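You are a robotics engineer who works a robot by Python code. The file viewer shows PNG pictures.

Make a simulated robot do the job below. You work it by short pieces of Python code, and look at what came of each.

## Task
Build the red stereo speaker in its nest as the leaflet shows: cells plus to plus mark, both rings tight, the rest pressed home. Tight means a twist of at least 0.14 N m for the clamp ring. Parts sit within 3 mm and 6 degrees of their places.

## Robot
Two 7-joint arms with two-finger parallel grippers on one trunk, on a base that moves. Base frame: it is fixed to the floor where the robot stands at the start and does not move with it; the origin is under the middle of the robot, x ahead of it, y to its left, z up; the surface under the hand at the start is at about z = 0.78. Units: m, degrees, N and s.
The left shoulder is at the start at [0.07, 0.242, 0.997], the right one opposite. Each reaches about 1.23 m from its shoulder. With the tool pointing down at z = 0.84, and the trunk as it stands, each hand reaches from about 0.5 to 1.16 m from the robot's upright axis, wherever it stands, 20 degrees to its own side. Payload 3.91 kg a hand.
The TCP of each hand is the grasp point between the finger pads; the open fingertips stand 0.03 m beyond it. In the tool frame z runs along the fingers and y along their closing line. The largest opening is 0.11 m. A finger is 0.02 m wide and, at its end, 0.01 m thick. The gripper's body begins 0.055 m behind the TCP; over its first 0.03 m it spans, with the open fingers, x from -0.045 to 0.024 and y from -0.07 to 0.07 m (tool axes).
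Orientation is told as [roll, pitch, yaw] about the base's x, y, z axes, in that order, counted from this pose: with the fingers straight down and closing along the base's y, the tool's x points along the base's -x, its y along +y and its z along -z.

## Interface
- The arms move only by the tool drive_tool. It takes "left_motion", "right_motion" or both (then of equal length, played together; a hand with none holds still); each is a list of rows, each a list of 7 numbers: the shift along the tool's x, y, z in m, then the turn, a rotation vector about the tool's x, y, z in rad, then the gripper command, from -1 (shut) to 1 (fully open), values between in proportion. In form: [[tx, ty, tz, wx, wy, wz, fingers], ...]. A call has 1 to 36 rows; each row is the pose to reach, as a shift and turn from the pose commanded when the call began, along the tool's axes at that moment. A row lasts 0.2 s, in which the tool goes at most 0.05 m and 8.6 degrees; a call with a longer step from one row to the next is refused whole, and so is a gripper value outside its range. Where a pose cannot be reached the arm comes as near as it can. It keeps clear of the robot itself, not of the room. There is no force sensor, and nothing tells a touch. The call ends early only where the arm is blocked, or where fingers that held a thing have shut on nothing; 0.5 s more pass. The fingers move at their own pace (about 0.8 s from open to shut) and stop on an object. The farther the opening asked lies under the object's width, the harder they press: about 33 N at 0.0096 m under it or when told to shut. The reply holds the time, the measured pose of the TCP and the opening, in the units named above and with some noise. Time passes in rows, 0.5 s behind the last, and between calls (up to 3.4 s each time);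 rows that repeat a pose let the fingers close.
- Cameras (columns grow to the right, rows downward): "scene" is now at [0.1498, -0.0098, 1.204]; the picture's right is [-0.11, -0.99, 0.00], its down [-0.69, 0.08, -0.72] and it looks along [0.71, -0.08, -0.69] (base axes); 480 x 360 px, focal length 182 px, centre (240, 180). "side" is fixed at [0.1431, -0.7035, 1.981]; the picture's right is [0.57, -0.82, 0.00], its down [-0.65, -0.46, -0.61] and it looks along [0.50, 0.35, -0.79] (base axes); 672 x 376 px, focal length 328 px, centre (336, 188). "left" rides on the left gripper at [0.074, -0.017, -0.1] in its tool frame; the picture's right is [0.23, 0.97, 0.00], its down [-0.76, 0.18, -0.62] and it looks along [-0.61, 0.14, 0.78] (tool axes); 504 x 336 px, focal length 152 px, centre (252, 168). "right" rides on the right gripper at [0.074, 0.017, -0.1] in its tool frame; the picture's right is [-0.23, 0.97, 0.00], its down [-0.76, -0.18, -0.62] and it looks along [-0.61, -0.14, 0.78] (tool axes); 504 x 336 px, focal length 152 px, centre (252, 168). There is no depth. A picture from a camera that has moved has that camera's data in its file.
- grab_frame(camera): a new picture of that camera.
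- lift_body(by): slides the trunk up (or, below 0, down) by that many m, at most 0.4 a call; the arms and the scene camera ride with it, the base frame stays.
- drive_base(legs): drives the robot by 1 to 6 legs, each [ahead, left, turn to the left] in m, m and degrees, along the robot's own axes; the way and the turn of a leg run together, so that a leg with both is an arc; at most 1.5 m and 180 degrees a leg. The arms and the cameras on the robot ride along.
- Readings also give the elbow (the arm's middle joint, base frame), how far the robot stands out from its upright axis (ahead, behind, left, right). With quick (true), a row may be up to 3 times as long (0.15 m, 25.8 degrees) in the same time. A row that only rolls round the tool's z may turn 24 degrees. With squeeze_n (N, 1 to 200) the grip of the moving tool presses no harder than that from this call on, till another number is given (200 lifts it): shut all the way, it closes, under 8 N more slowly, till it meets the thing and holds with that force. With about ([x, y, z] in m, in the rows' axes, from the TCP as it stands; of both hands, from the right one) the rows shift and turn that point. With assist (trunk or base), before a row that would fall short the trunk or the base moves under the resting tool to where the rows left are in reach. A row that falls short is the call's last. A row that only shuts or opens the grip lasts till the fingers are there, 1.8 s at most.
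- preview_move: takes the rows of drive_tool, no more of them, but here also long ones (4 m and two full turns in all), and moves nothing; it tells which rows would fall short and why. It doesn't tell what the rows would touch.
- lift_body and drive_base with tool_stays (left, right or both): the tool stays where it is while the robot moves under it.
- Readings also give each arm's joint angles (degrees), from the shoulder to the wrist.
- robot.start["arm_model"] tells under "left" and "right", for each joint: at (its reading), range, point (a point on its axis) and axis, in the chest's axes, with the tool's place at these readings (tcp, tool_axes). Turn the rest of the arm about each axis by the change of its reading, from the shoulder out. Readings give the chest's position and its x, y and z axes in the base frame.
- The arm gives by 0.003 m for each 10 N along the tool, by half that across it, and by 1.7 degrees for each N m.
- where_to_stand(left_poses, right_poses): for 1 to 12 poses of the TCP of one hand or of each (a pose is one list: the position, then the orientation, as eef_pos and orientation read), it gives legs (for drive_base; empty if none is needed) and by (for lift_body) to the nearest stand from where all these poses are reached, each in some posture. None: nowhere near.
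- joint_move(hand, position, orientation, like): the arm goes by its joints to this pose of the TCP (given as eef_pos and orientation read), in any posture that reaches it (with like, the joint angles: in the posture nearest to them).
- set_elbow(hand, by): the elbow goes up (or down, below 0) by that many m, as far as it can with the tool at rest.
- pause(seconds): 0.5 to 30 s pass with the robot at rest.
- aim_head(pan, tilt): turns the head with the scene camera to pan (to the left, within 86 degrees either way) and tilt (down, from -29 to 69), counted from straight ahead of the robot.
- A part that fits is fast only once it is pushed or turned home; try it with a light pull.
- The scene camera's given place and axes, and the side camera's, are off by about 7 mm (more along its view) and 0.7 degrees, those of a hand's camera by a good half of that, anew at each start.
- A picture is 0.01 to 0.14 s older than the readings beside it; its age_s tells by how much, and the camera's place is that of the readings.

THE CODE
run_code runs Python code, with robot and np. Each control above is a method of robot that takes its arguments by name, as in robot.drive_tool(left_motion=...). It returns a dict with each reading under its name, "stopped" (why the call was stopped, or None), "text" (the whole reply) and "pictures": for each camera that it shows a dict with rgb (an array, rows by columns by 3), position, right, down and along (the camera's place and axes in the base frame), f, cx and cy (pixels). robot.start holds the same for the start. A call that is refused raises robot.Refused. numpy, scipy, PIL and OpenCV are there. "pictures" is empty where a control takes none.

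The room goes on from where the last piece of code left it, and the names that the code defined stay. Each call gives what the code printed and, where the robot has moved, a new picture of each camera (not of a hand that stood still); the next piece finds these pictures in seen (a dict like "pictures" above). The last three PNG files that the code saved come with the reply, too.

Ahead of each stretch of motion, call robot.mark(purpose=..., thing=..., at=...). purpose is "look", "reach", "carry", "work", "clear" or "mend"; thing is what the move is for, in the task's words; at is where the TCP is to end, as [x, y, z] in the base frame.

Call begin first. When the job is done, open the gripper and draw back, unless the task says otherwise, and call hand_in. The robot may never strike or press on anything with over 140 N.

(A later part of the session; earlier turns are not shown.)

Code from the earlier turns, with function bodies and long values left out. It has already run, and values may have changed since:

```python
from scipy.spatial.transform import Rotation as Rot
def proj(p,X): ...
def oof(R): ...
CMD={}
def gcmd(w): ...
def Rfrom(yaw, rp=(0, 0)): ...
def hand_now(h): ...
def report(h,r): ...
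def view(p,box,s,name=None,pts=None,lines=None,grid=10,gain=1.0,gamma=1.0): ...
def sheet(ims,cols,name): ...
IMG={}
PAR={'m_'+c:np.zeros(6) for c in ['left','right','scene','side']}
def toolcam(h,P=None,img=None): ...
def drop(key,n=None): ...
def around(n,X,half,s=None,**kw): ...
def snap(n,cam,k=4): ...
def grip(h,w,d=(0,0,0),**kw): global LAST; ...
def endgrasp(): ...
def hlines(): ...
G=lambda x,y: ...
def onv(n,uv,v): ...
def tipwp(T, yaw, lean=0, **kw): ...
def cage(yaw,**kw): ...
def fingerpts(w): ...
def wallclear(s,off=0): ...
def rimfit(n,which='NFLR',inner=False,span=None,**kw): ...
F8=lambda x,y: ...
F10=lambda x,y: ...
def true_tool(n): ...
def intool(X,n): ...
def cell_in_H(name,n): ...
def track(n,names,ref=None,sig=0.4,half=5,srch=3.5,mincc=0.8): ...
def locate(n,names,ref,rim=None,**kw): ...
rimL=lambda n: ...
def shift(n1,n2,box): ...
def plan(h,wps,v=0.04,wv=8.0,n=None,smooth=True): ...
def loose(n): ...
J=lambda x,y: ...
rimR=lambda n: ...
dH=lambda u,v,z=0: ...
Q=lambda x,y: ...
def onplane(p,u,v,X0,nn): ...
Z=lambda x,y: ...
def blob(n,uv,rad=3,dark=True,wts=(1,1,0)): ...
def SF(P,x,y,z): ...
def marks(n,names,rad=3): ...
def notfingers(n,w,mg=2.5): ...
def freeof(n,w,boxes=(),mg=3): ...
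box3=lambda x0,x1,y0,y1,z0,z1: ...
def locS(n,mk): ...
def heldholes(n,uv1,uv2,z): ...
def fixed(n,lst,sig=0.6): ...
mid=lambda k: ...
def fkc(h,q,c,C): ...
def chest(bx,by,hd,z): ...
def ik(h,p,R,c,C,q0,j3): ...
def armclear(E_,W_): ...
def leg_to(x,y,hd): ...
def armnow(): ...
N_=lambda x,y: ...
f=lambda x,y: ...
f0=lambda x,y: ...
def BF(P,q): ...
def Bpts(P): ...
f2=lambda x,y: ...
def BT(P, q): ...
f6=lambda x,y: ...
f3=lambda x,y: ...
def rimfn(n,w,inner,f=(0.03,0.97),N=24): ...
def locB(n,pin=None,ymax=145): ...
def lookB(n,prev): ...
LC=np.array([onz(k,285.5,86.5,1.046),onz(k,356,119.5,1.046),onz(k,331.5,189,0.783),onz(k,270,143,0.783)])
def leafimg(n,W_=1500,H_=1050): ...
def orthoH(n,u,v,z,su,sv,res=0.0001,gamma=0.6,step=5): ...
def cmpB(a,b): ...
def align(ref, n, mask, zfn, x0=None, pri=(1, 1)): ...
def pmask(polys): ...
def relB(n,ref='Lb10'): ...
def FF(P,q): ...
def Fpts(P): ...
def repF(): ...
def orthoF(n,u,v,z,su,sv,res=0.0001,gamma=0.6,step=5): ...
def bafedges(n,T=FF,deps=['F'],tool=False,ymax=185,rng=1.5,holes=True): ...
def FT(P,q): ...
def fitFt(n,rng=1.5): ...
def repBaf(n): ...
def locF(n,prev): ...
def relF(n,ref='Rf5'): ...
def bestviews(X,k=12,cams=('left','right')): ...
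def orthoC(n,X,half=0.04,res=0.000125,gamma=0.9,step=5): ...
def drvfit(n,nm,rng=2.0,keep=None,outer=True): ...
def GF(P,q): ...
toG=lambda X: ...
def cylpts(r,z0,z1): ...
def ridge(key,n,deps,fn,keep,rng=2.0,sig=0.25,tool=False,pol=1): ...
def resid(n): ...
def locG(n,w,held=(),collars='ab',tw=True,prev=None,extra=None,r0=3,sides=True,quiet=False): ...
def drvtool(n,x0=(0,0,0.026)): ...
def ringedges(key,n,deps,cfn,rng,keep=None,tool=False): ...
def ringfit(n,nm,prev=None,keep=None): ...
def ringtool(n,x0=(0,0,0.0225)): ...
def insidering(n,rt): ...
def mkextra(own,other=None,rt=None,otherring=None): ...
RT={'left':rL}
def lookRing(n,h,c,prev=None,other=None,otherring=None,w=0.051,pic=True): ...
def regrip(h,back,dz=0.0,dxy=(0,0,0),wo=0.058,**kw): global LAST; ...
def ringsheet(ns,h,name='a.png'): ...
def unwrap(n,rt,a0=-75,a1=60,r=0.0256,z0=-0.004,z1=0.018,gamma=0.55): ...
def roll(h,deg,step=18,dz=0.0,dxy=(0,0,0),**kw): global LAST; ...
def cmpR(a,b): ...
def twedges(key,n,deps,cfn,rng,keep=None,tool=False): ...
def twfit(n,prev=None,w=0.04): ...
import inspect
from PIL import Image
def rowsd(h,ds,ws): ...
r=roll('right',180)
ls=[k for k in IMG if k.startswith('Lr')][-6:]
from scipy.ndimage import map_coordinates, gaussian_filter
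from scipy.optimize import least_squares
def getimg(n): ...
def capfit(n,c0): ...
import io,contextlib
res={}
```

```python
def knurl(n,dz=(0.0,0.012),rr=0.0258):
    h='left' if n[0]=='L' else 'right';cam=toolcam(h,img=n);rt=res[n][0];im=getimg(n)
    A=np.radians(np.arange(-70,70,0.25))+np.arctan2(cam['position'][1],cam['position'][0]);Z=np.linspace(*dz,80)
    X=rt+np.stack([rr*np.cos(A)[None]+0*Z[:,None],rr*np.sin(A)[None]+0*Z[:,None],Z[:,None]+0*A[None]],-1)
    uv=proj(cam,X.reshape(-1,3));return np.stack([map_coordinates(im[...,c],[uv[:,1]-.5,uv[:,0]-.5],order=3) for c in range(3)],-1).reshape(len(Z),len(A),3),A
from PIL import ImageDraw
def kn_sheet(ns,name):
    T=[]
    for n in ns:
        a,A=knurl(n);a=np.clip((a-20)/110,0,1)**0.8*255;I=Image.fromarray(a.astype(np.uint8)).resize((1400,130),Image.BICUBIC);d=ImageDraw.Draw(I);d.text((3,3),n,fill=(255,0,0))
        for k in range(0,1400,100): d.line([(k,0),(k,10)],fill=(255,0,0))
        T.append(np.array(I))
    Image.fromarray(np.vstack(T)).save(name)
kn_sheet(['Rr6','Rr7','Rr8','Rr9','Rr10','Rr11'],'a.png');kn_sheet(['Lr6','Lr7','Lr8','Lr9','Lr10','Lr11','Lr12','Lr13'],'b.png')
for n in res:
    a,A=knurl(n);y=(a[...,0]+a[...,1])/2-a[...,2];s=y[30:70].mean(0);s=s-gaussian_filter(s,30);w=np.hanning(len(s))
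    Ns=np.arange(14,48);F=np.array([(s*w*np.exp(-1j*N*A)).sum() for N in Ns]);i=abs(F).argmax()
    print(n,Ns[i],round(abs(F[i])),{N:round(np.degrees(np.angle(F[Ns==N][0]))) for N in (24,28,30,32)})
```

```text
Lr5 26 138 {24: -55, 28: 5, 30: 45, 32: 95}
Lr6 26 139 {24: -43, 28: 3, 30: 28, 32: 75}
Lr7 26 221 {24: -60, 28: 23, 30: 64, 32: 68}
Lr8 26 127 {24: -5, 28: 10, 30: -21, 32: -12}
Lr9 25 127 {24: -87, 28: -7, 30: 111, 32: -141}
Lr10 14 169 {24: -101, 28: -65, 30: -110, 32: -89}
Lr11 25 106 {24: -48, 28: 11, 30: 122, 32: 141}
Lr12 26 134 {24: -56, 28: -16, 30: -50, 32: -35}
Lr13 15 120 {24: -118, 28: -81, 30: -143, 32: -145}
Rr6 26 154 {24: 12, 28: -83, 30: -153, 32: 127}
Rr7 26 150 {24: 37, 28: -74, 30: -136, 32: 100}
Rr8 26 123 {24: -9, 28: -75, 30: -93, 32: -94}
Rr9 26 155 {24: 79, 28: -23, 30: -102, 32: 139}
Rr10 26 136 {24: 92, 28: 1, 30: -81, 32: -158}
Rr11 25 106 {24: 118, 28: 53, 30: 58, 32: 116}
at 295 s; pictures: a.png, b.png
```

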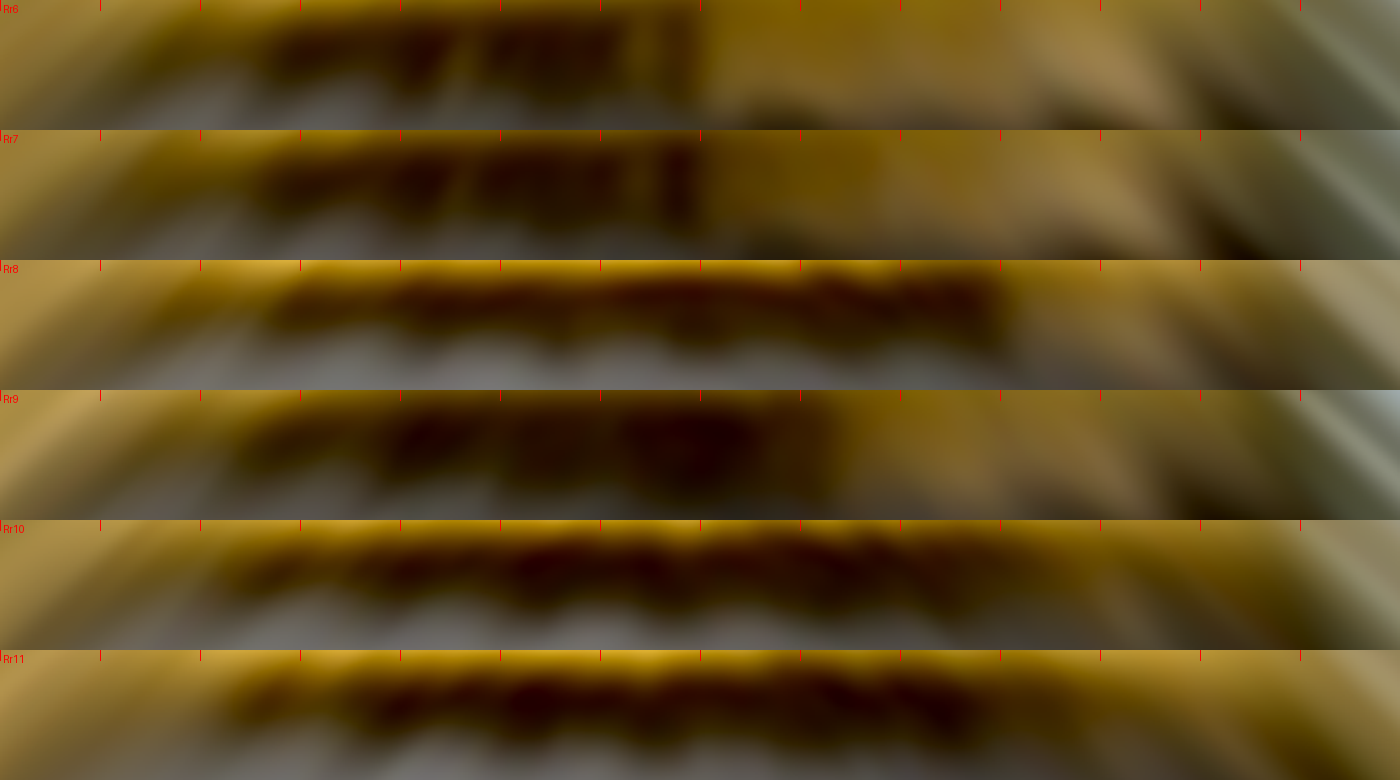

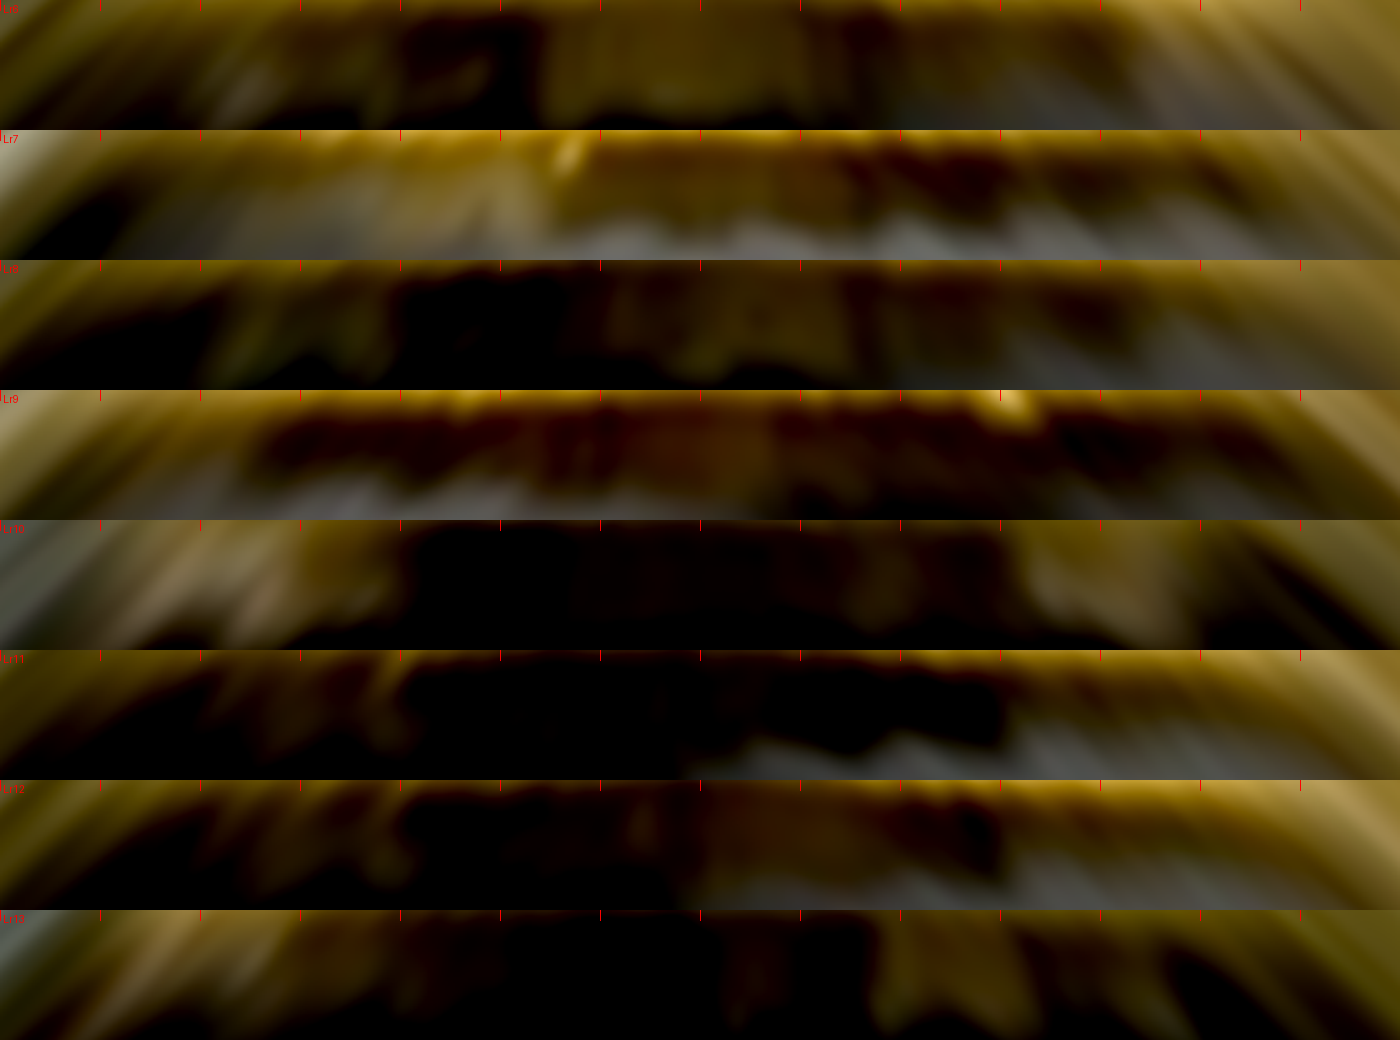

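```python
robot.mark(purpose='work',thing='clamp ring (right)',at=[float(x) for x in CMD['right']['p']])
r=roll('right',22,step=12)
snap('Rr12','right',8);RT['right']=ringtool('Rr12',RT['right'])
o=lookRing('Rr12','right','a',prev='Rr11',other=None,pic=False)
def ringres(n):
    h='left' if n[0]=='L' else 'right'
    with contextlib.redirect_stdout(io.StringIO()): rt=ringtool(n,(0.001,0,0.023))
    cam=toolcam(h,img=n);uv=proj(cam,rt);cf=capfit(n,uv+[0,-3.5]);drop('Rt_')
    res[n]=(rt,cf);print(n,np.round(rt*1000,2),np.round(uv,2),np.round(cf,2),'cap-ring px',np.round(cf[:2]-uv,2),'=> mm',round((uv[1]-cf[1])/0.53,2))
ringres('Rr12');kn_sheet(['Rr8','Rr10','Rr11','Rr12'],'a.png')
print(r['text'])
```

```text
right tcp [ 0.6962 -0.3035  0.8831] err mm [0.7 3.4 1.8] read err [-0.2  1.9  0. ] rot err [-0.11  0.27  0.19] yaw -312.0 w 0.0517 
   q [15.5, 29.6, -34.5, 107.5, -146.2, 101.5, 169.5] elbow [0.2837, -0.5943, 1.0049] t 296.1
ring top in tool [ 2.14  0.02 24.33] [0.22 0.12 0.43]
Rr12 e [-0.7 -2.2 -1.8] [-0.05 -0.07  0.36] +- [0.34 0.35 0.33] {'Rt_i': (0.18, 0.49), 'Rt_on': (-0.44, 0.21), 'Rt_of': (0.1, 0.85), 'G_dca': (0.18, 0.5), 'G_e1': (0.17, 0.2), 'G_tw': (0.08, 0.19), 'G_s1': (0.5, 0.16)}
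   tcp G [30.82  0.82 37.81] true-cmd [-1.48 -0.28  0.11]
   ring top - collar [ 0.51 -0.6  13.47] tilt [-0.2   0.24] yaw err 0.54
Rr12 [ 2.16  0.04 24.31] [248.81 146.86] [248.83 142.92   5.48   4.75] cap-ring px [ 0.02 -3.94] => mm 7.44
time_s: 296.1
left_eef_pos: [0.6502, 0.0886, 0.8197]
left_orientation: [-0.1, 0.0, -3.9]
left_width: 0.0222
left_joint angles: [74.4, 41.8, -124.3, 108.3, -121.0, 53.4, -101.6]
left_elbow: [0.5561, 0.4715, 1.3251]
right_eef_pos: [0.6954, -0.305, 0.8813]
right_orientation: [0.4, 0.0, 48.1]
right_width: 0.0517
right_joint angles: [15.5, 29.6, -34.5, 107.5, -146.2, 101.5, 169.5]
right_elbow: [0.2837, -0.5943, 1.0049]
right joints allow a turn about the tool's z of: [20.0, -360.0]
trunk travel left (down, up): [-0.905, 0.035]
robot x, y, heading: [0.0659, -0.095, -1.8]
stands out: [0.693, 0.27, 0.677, 0.586]
chest position: [0.0808, -0.0948, 1.459]
chest axes: [[0.9996, -0.0265, -0.0076], [0.0265, 0.9996, -0.0007], [0.0077, 0.0005, 1.0]]
head pan, tilt: [-6.5, 43.4]
at 296 s; pictures: scene, right, side, a.png
```

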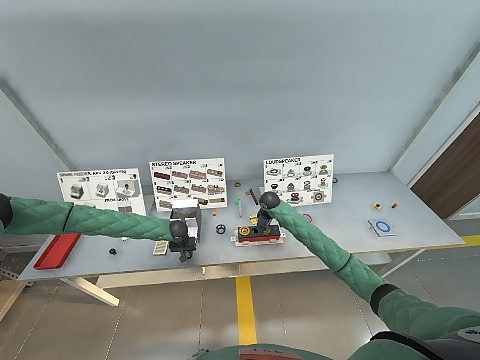

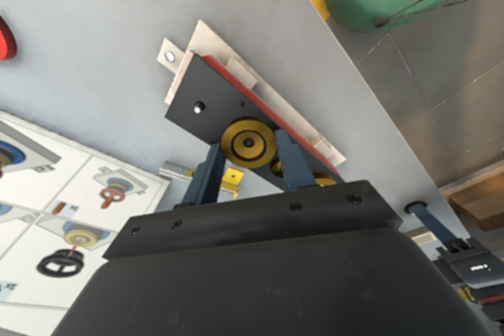

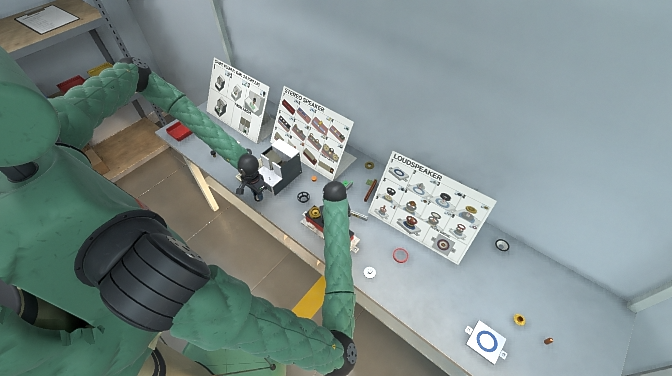

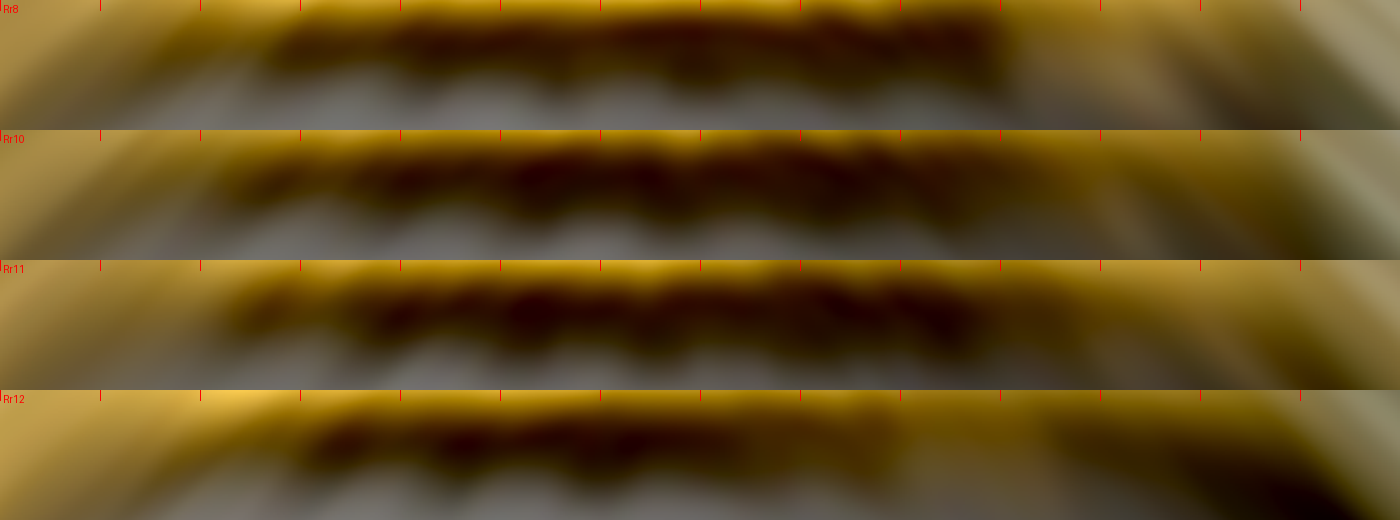

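```python
def avgpose(h,k=8):
    T=[];E=[]
    for i in range(k):
        t,R=hand_now(h);T.append(t);E.append(np.degrees(Rot.from_matrix(R@CMD[h]['R'].T).as_rotvec()))
    print(h,'err mm',np.round((np.mean(T,0)-CMD[h]['p'])*1000,2),'rot',np.round(np.mean(E,0),3),'sd',np.round(np.std(E,0),3));return np.mean(T,0),np.mean(E,0)
a0=avgpose('right')
robot.mark(purpose='clear',thing='clamp ring (right)',at=[float(x) for x in CMD['right']['p']])
grip('right',0.058)
a1=avgpose('right')
snap('Rr13','right',8);ringres('Rr13');RT['right']=res['Rr13'][0]
o=lookRing('Rr13','right','a',prev='Rr12',other=None,pic=False,w=0.058)
kn_sheet(['Rr10','Rr11','Rr12','Rr13'],'a.png')
```

```text
right err mm [0.66 3.44 1.83] rot [-0.115  0.272  0.189] sd [0. 0. 0.]
right tcp [ 0.698  -0.3055  0.8811] err mm [ 2.4  1.4 -0.1] read err [ 0.4  1.1 -1.8] rot err [-0.18 -0.35  0.24] yaw -312.0 w 0.0584 
   q [15.3, 29.7, -34.6, 107.7, -146.6, 101.0, 169.6] elbow [0.2822, -0.5965, 1.0072] t 297.3
right err mm [ 2.39  1.39 -0.14] rot [-0.18  -0.348  0.243] sd [0. 0. 0.]
Rr13 [ 1.93  1.17 24.01] [250.03 146.98] [250.03 142.96   5.44   4.73] cap-ring px [-0.   -4.02] => mm 7.59
Rr13 e [-1.8 -1.  -0.7] [-0.   -0.06  0.18] +- [0.33 0.34 0.31] {'G_dca': (0.14, 0.38), 'G_e1': (0.13, 0.12), 'G_tw': (0.05, 0.16), 'G_s1': (0.41, 0.07)}
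   tcp G [31.71  1.59 36.94] true-cmd [-0.59  0.49 -0.76]
   ring top - collar [ 0.53 -0.35 12.91] tilt [0.4  0.22] yaw err 0.43
at 297 s; pictures: scene, right, side, a.png
```

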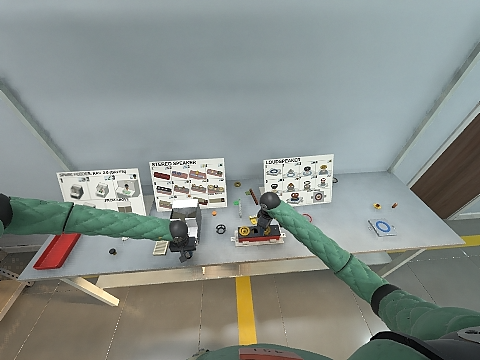

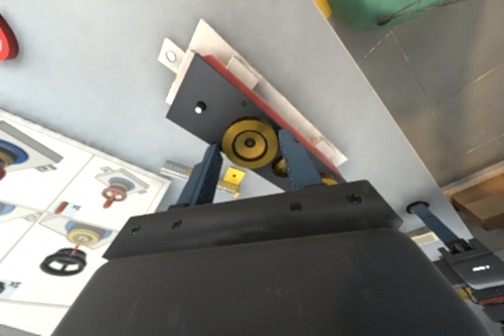

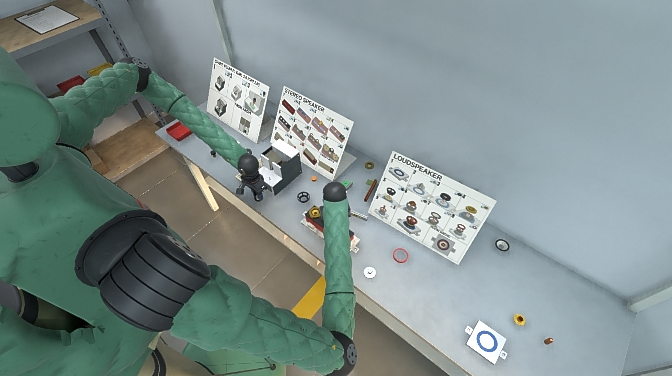

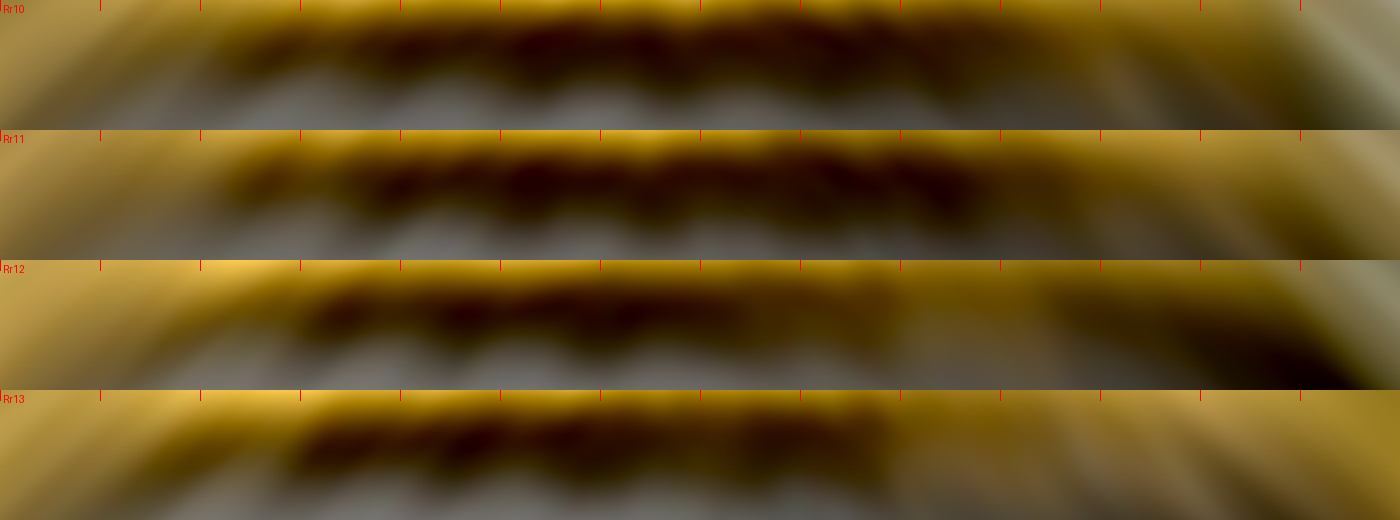

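```python
d=dH(0.0005,-0.0013,0)
robot.mark(purpose='work',thing='clamp ring (right)',at=[float(x) for x in CMD['right']['p']+d])
c=CMD['right'];dd=[float(x) for x in c['R'].T@(d+[0,0,0.0002])]
rows=[dd+[0,0,float(np.radians(-a)),gcmd(0.058)] for a in (6,22,44,66,88,108,126)]
rows.append(rows[-1][:6]+[gcmd(0.0)])
r=robot.drive_tool(right_motion=rows,squeeze_n=18);LAST=r;print(r['stopped'])
c['p']=c['p']+d+[0,0,0.0002];c['yaw']+=126;c['R']=Rfrom(c['yaw'],c['rp']);c['w']=0.0;report('right',r)
snap('Rr14','right',8);ringres('Rr14');RT['right']=res['Rr14'][0]
o=lookRing('Rr14','right','a',prev=None,other=None,pic=True)
kn_sheet(['Rr10','Rr11','Rr13','Rr14'],'b.png')
```

```text
None
right tcp [ 0.6948 -0.307   0.8832] err mm [0.6 0.3 1.7] read err [ 0.5  1.1 -0.9] rot err [-0.16  0.01  0.12] yaw -186.0 w 0.0511 
   q [33.8, 43.2, -62.0, 107.8, -130.9, 87.1, 59.8] elbow [0.3691, -0.6914, 1.1256] t 300.0
Rr14 [-1.36 -0.23 28.31] [249.47 147.84] [249.68 143.89   5.37   4.7 ] cap-ring px [ 0.21 -3.95] => mm 7.45
Rr14 e [ 1.3 -0.3 -0.4] [ 0.45 -0.04  0.1 ] +- [0.33 0.35 0.25] {'G_dca': (0.13, 0.68), 'G_e1': (0.35, 0.26), 'G_e-1': (1.27, 2.92), 'G_tw': (0.04, 1.36), 'G_s-1': (0.31, 2.15)}
   tcp G [32.01  1.65 39.4 ] true-cmd [-0.79  1.85  1.5 ]
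   ring top - collar [-0.51  0.29 11.09] tilt [0.03 0.69] yaw err 0.22
at 300 s; pictures: scene, right, side, a.png, b.png
```

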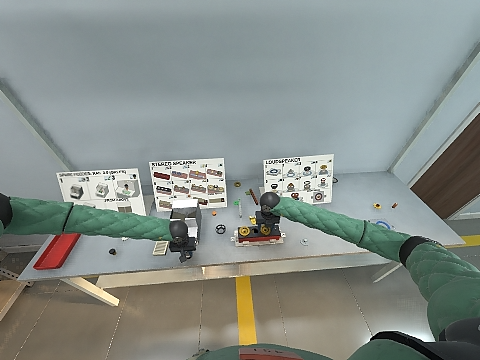

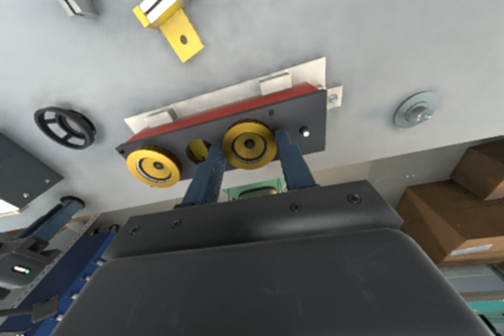

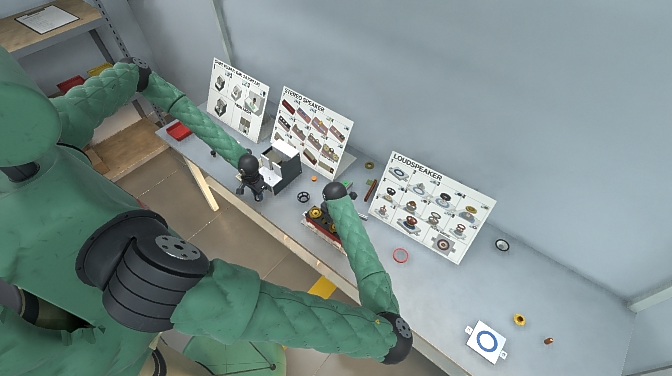

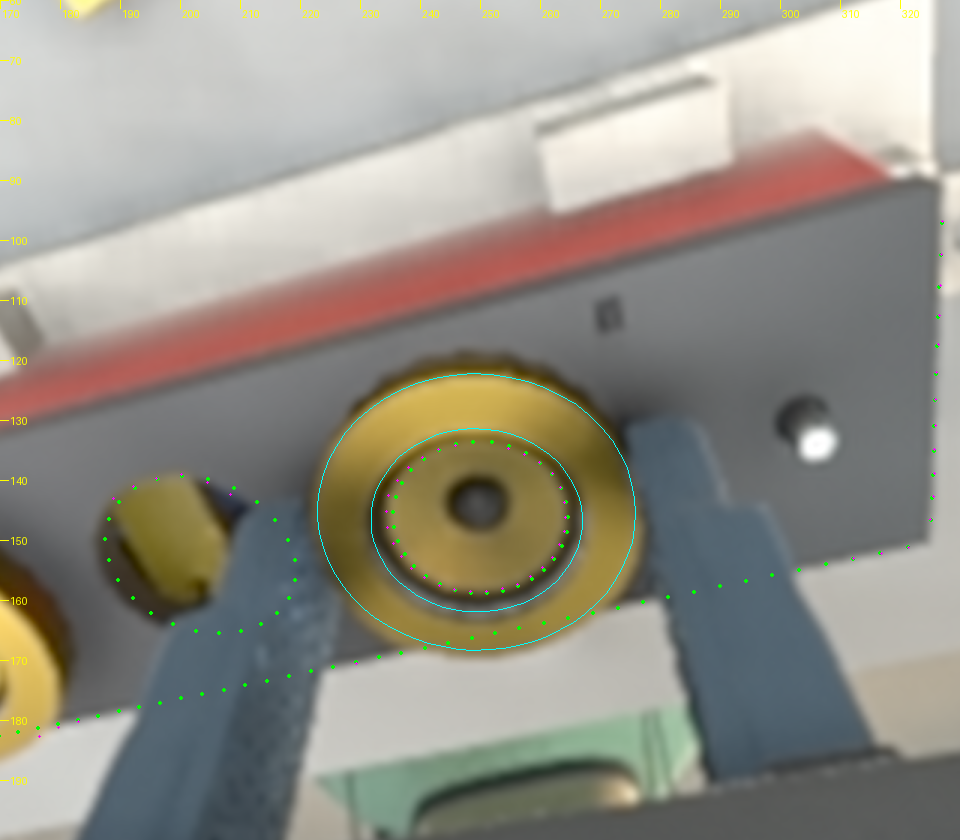

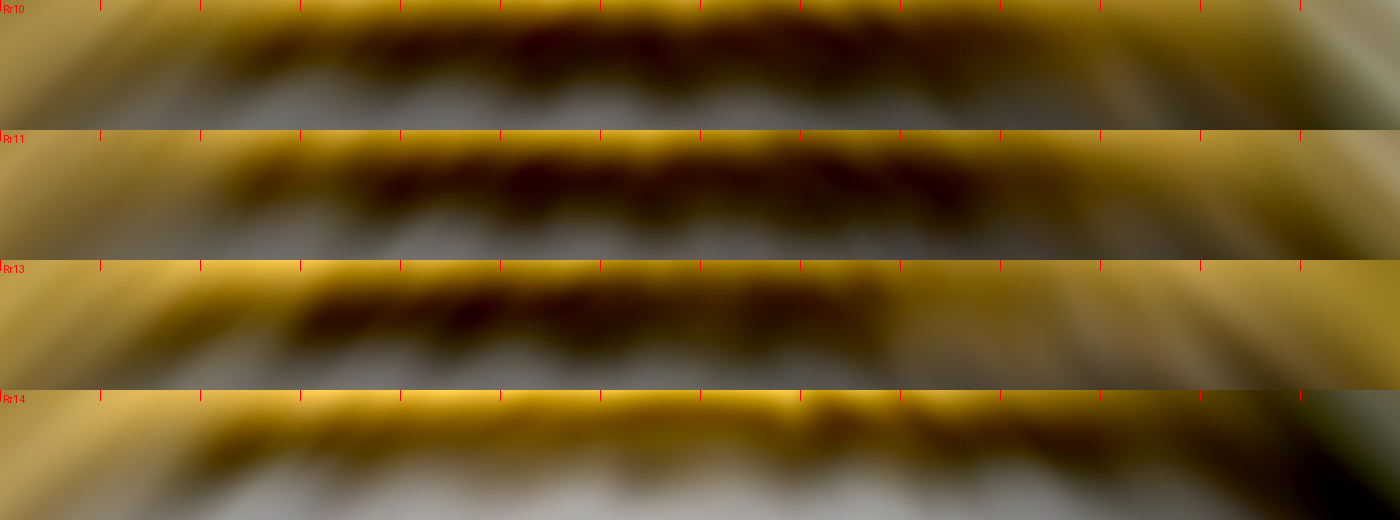

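```python
robot.mark(purpose='work',thing='clamp ring (right)',at=[float(x) for x in CMD['right']['p']])
r=roll('right',52,step=14)
snap('Rr15','right',8);ringres('Rr15');RT['right']=res['Rr15'][0]
o=lookRing('Rr15','right','a',prev='Rr14',other=None,pic=True)
kn_sheet(['Rr11','Rr13','Rr14','Rr15'],'b.png');print(r['text'])
```

```text
right tcp [ 0.6966 -0.306   0.8824] err mm [2.3 1.3 0.9] read err [ 0.3  0.2 -0.6] rot err [-0.08  0.24  0.41] yaw -238.0 w 0.0509 
   q [26.3, 39.4, -51.4, 107.6, -135.4, 92.5, 106.3] elbow [0.3364, -0.6673, 1.0783] t 301.5
Rr15 [-1.06 -0.15 24.21] [249.43 149.79] [249.08 145.34   5.36   4.56] cap-ring px [-0.35 -4.45] => mm 8.4
Rr15 e [-0.8 -2.4 -1. ] [-0.01 -0.02  0.39] +- [0.37 0.42 0.56] {'G_dca': (-0.07, 0.37), 'G_tw': (-0.09, 0.52), 'G_s-1': (0.06, 0.14)}
   tcp G [34.01  1.01 37.82] true-cmd [ 1.21  1.21 -0.08]
   ring top - collar [ 1.04  0.39 13.61] tilt [-0.22  0.3 ] yaw err 0.8
time_s: 301.5
left_eef_pos: [0.6502, 0.0881, 0.8197]
left_orientation: [0.0, 0.0, -3.9]
left_width: 0.0222
left_joint angles: [74.4, 41.8, -124.3, 108.4, -121.0, 53.5, -101.5]
left_elbow: [0.5561, 0.4715, 1.3251]
right_eef_pos: [0.6946, -0.3071, 0.8809]
right_orientation: [0.1, -0.5, 122.4]
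right_width: 0.0509
right_joint angles: [26.3, 39.4, -51.4, 107.6, -135.4, 92.5, 106.3]
right_elbow: [0.3364, -0.6673, 1.0783]
right joints allow a turn about the tool's z of: [90.0, -300.0]
trunk travel left (down, up): [-0.905, 0.035]
robot x, y, heading: [0.0659, -0.095, -1.8]
stands out: [0.692, 0.27, 0.676, 0.661]
chest position: [0.0817, -0.0952, 1.4595]
chest axes: [[0.9996, -0.0266, -0.008], [0.0266, 0.9996, 0.0001], [0.008, -0.0003, 1.0]]
head pan, tilt: [-6.5, 43.4]
at 302 s; pictures: scene, right, side, a.png, b.png
```

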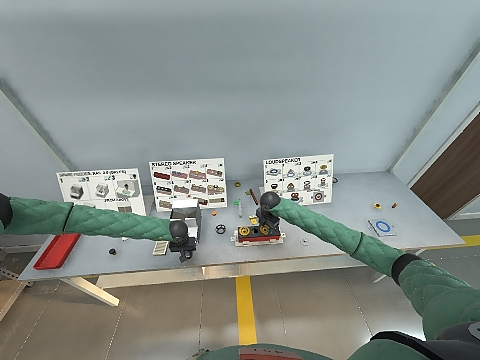

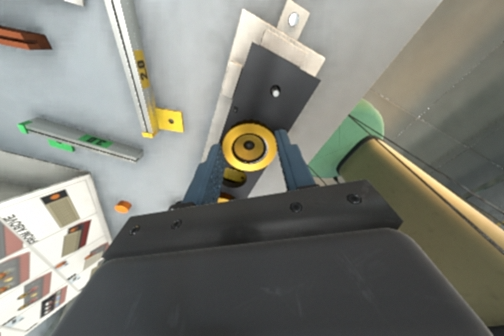

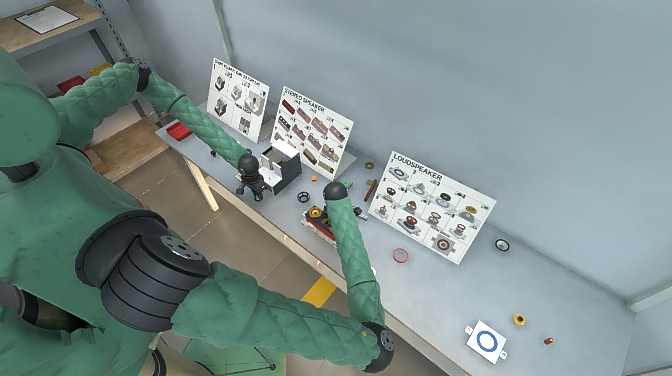

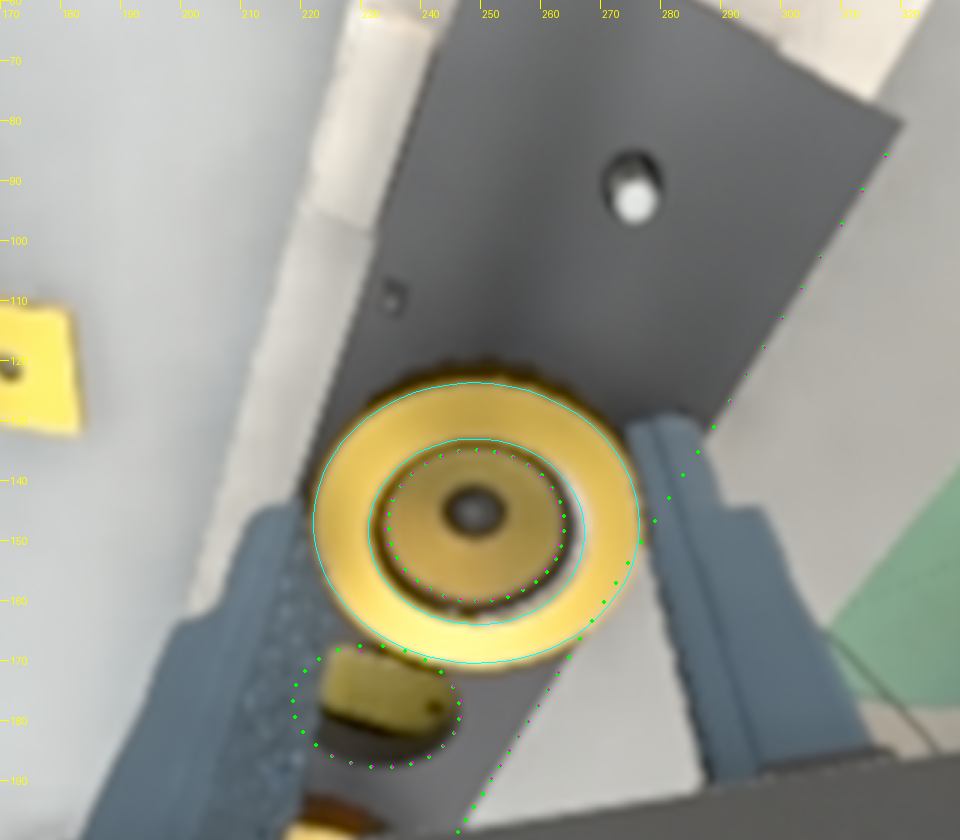

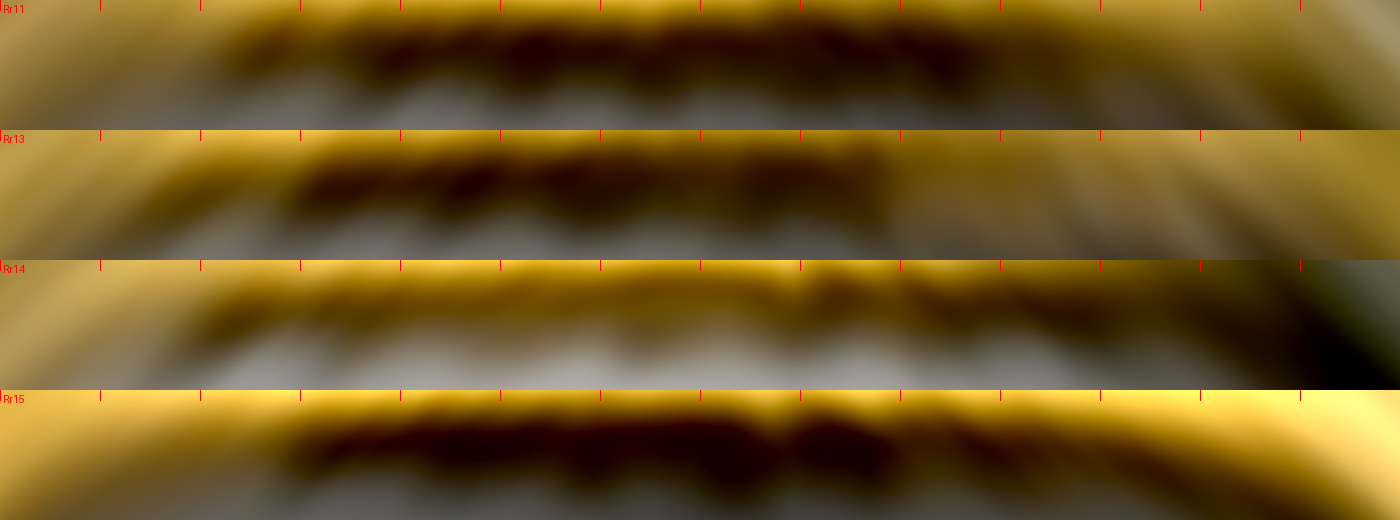

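```python
robot.mark(purpose='work',thing='clamp ring (right)',at=[float(x) for x in CMD['right']['p']])
c=CMD['right']
rows=[[0,0,0,0,0,float(np.radians(a)),-1] for a in (0.2,0.4,0.6,1.0,1.6)]
r=robot.drive_tool(right_motion=rows,squeeze_n=200);LAST=r;print(r['stopped'])
c['yaw']-=1.6;c['R']=Rfrom(c['yaw'],c['rp']);report('right',r);print(r['right_orientation'])
snap('Rr16','right',8);ringres('Rr16');RT['right']=res['Rr16'][0]
o=lookRing('Rr16','right','a',prev='Rr15',other=None,pic=False)
kn_sheet(['Rr13','Rr14','Rr15','Rr16'],'b.png')
```

```text
None
right tcp [ 0.695  -0.3082  0.883 ] err mm [ 0.7 -0.9  1.5] read err [ 0.   0.5 -0.6] rot err [-0.25  0.15  1.41] yaw -239.6 w 0.0505 
   q [26.1, 39.4, -51.3, 107.7, -135.6, 92.6, 106.9] elbow [0.3388, -0.6659, 1.0778] t 302.7
[0.1, -0.2, 121.8]
Rr16 [-0.61 -0.02 23.66] [249.45 149.68] [249.02 145.21   5.37   4.59] cap-ring px [-0.43 -4.47] => mm 8.43
Rr16 e [ 0.6 -0.7 -1. ] [ 0.05 -0.06  0.33] +- [0.29 0.37 0.33] {'G_dca': (0.03, 0.42), 'G_dsa': (-1.52, 0.0), 'G_tw': (-0.16, 0.39), 'G_s1': (0.03, 1.16), 'G_s-1': (0.2, 0.32)}
   tcp G [34.43  0.98 38.39] true-cmd [1.63 1.18 0.49]
   ring top - collar [ 1.94  0.59 14.73] tilt [-0.1  0.2] yaw err 1.74
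at 303 s; pictures: scene, side, b.png
```

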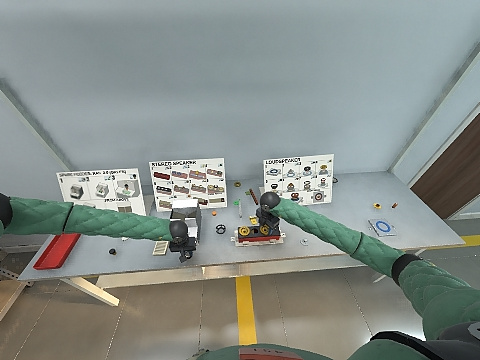

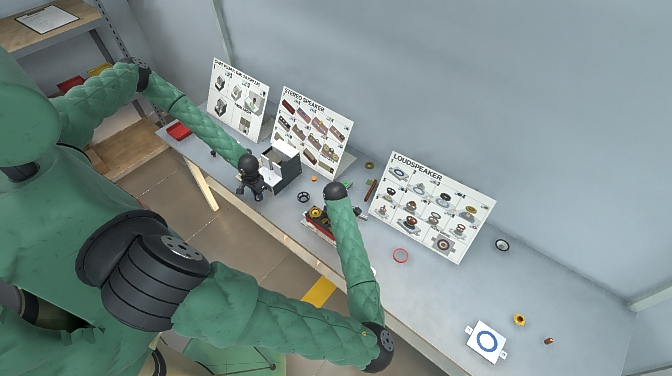

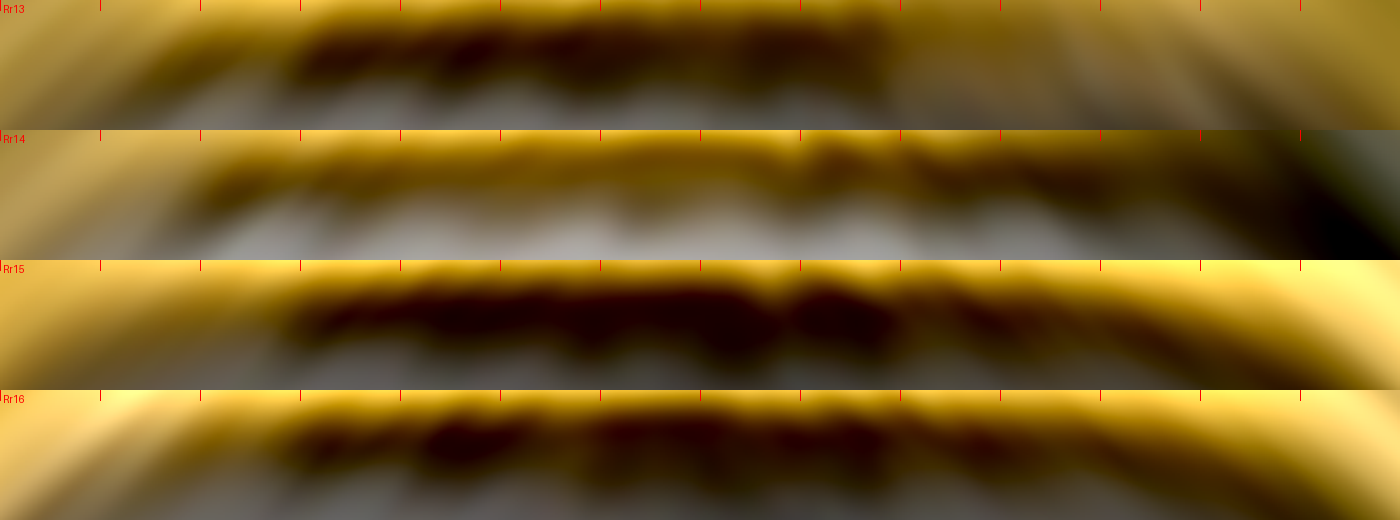

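```python
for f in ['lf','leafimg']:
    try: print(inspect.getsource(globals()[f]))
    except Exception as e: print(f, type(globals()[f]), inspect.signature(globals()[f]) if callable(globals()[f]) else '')
for k in ['lf_dot','lf_c1','lf_c2','lf_c3','lf_bl','knob','shaft','tw','Td']: print(k,PAR[k])
print(bestviews(PAR['lf_dot']));print(bestviews(PAR['lf_bl']));print(bestviews(PAR['knob'][:3]))
```

```text
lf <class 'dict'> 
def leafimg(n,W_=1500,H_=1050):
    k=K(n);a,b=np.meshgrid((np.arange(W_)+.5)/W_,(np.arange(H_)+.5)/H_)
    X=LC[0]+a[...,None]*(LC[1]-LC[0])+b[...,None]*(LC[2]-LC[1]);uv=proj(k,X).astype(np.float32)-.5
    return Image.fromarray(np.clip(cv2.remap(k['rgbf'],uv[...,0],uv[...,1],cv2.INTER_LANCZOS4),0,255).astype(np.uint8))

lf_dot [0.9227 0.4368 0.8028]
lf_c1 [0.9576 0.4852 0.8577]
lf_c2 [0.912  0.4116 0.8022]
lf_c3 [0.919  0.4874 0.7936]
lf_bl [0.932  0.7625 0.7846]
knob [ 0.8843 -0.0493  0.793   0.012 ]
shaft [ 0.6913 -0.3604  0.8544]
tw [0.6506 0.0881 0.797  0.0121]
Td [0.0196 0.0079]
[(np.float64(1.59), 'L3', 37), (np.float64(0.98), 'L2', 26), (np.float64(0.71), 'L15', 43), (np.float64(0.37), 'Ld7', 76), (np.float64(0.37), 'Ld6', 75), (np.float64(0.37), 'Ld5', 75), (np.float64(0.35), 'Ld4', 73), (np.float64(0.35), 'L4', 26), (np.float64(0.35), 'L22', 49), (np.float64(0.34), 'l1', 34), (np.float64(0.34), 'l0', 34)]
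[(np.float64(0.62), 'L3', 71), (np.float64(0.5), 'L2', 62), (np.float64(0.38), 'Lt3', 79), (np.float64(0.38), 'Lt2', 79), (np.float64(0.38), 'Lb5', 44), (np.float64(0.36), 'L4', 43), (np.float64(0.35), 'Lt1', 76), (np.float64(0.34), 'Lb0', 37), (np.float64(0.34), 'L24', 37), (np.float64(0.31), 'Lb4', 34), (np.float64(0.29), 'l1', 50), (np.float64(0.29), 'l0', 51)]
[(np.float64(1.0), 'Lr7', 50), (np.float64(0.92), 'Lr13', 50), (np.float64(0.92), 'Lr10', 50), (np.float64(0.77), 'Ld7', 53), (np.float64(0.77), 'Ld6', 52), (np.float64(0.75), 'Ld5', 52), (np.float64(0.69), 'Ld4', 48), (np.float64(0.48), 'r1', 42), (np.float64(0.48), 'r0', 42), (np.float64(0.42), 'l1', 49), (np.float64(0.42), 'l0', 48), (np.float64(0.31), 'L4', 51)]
at 303 s; pictures: none, as the robot has not moved
```

```python
print(LC)
def LP(a,b): return LC[0]+a*(LC[1]-LC[0])+b*(LC[2]-LC[1])
for ab in [(0.12,0.85),(0.38,0.85),(0.62,0.85),(0.88,0.55)]: print(ab,[(float(a),b,c) for a,b,c in bestviews(LP(*ab),8)])
ns=[b for a,b,c in bestviews(LP(0.4,0.85),2)]
for n,f in zip(ns,['a.png','b.png']): leafimg(n).save(f)
sheet([around(n,PAR['knob'][:3],24,12,name=None) for n in ['Lr7','Lr13','Lr10','Ld7','Ld6','Rr15']],3,'c.png')
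```

```text
[[ 1.0984  0.2703  1.046 ]
 [ 1.0909 -0.1368  1.046 ]
 [ 0.8831 -0.1499  0.783 ]
 [ 0.9455  0.2891  0.783 ]]
(0.12, 0.85) [(0.54, 'L22', 35), (0.53, 'Ld7', 72), (0.53, 'Ld6', 72), (0.52, 'Ld5', 71), (0.49, 'Ld4', 69), (0.38, 'l1', 37), (0.38, 'l0', 37), (0.35, 'L4', 36)]
(0.38, 0.85) [(0.7, 'L22', 31), (0.65, 'Ld7', 68), (0.64, 'Ld6', 68), (0.63, 'Ld5', 67), (0.59, 'R1', 71), (0.59, 'Ld4', 64), (0.52, 'r1', 56), (0.52, 'r0', 56)]
(0.62, 0.85) [(0.81, 'Ld7', 63), (0.8, 'Ld6', 63), (0.78, 'Ld5', 62), (0.71, 'Ld4', 58), (0.66, 'R9', 71), (0.66, 'R8', 71), (0.66, 'R17', 70), (0.66, 'R16', 70)]
(0.88, 0.55) [(0.79, 'L18', 78), (0.74, 'Lb7', 83), (0.68, 'R9', 82), (0.68, 'R8', 82), (0.68, 'R17', 82), (0.68, 'R16', 82), (0.68, 'R14', 82), (0.68, 'R13', 82)]
at 303 s; pictures: a.png, b.png, c.png
```

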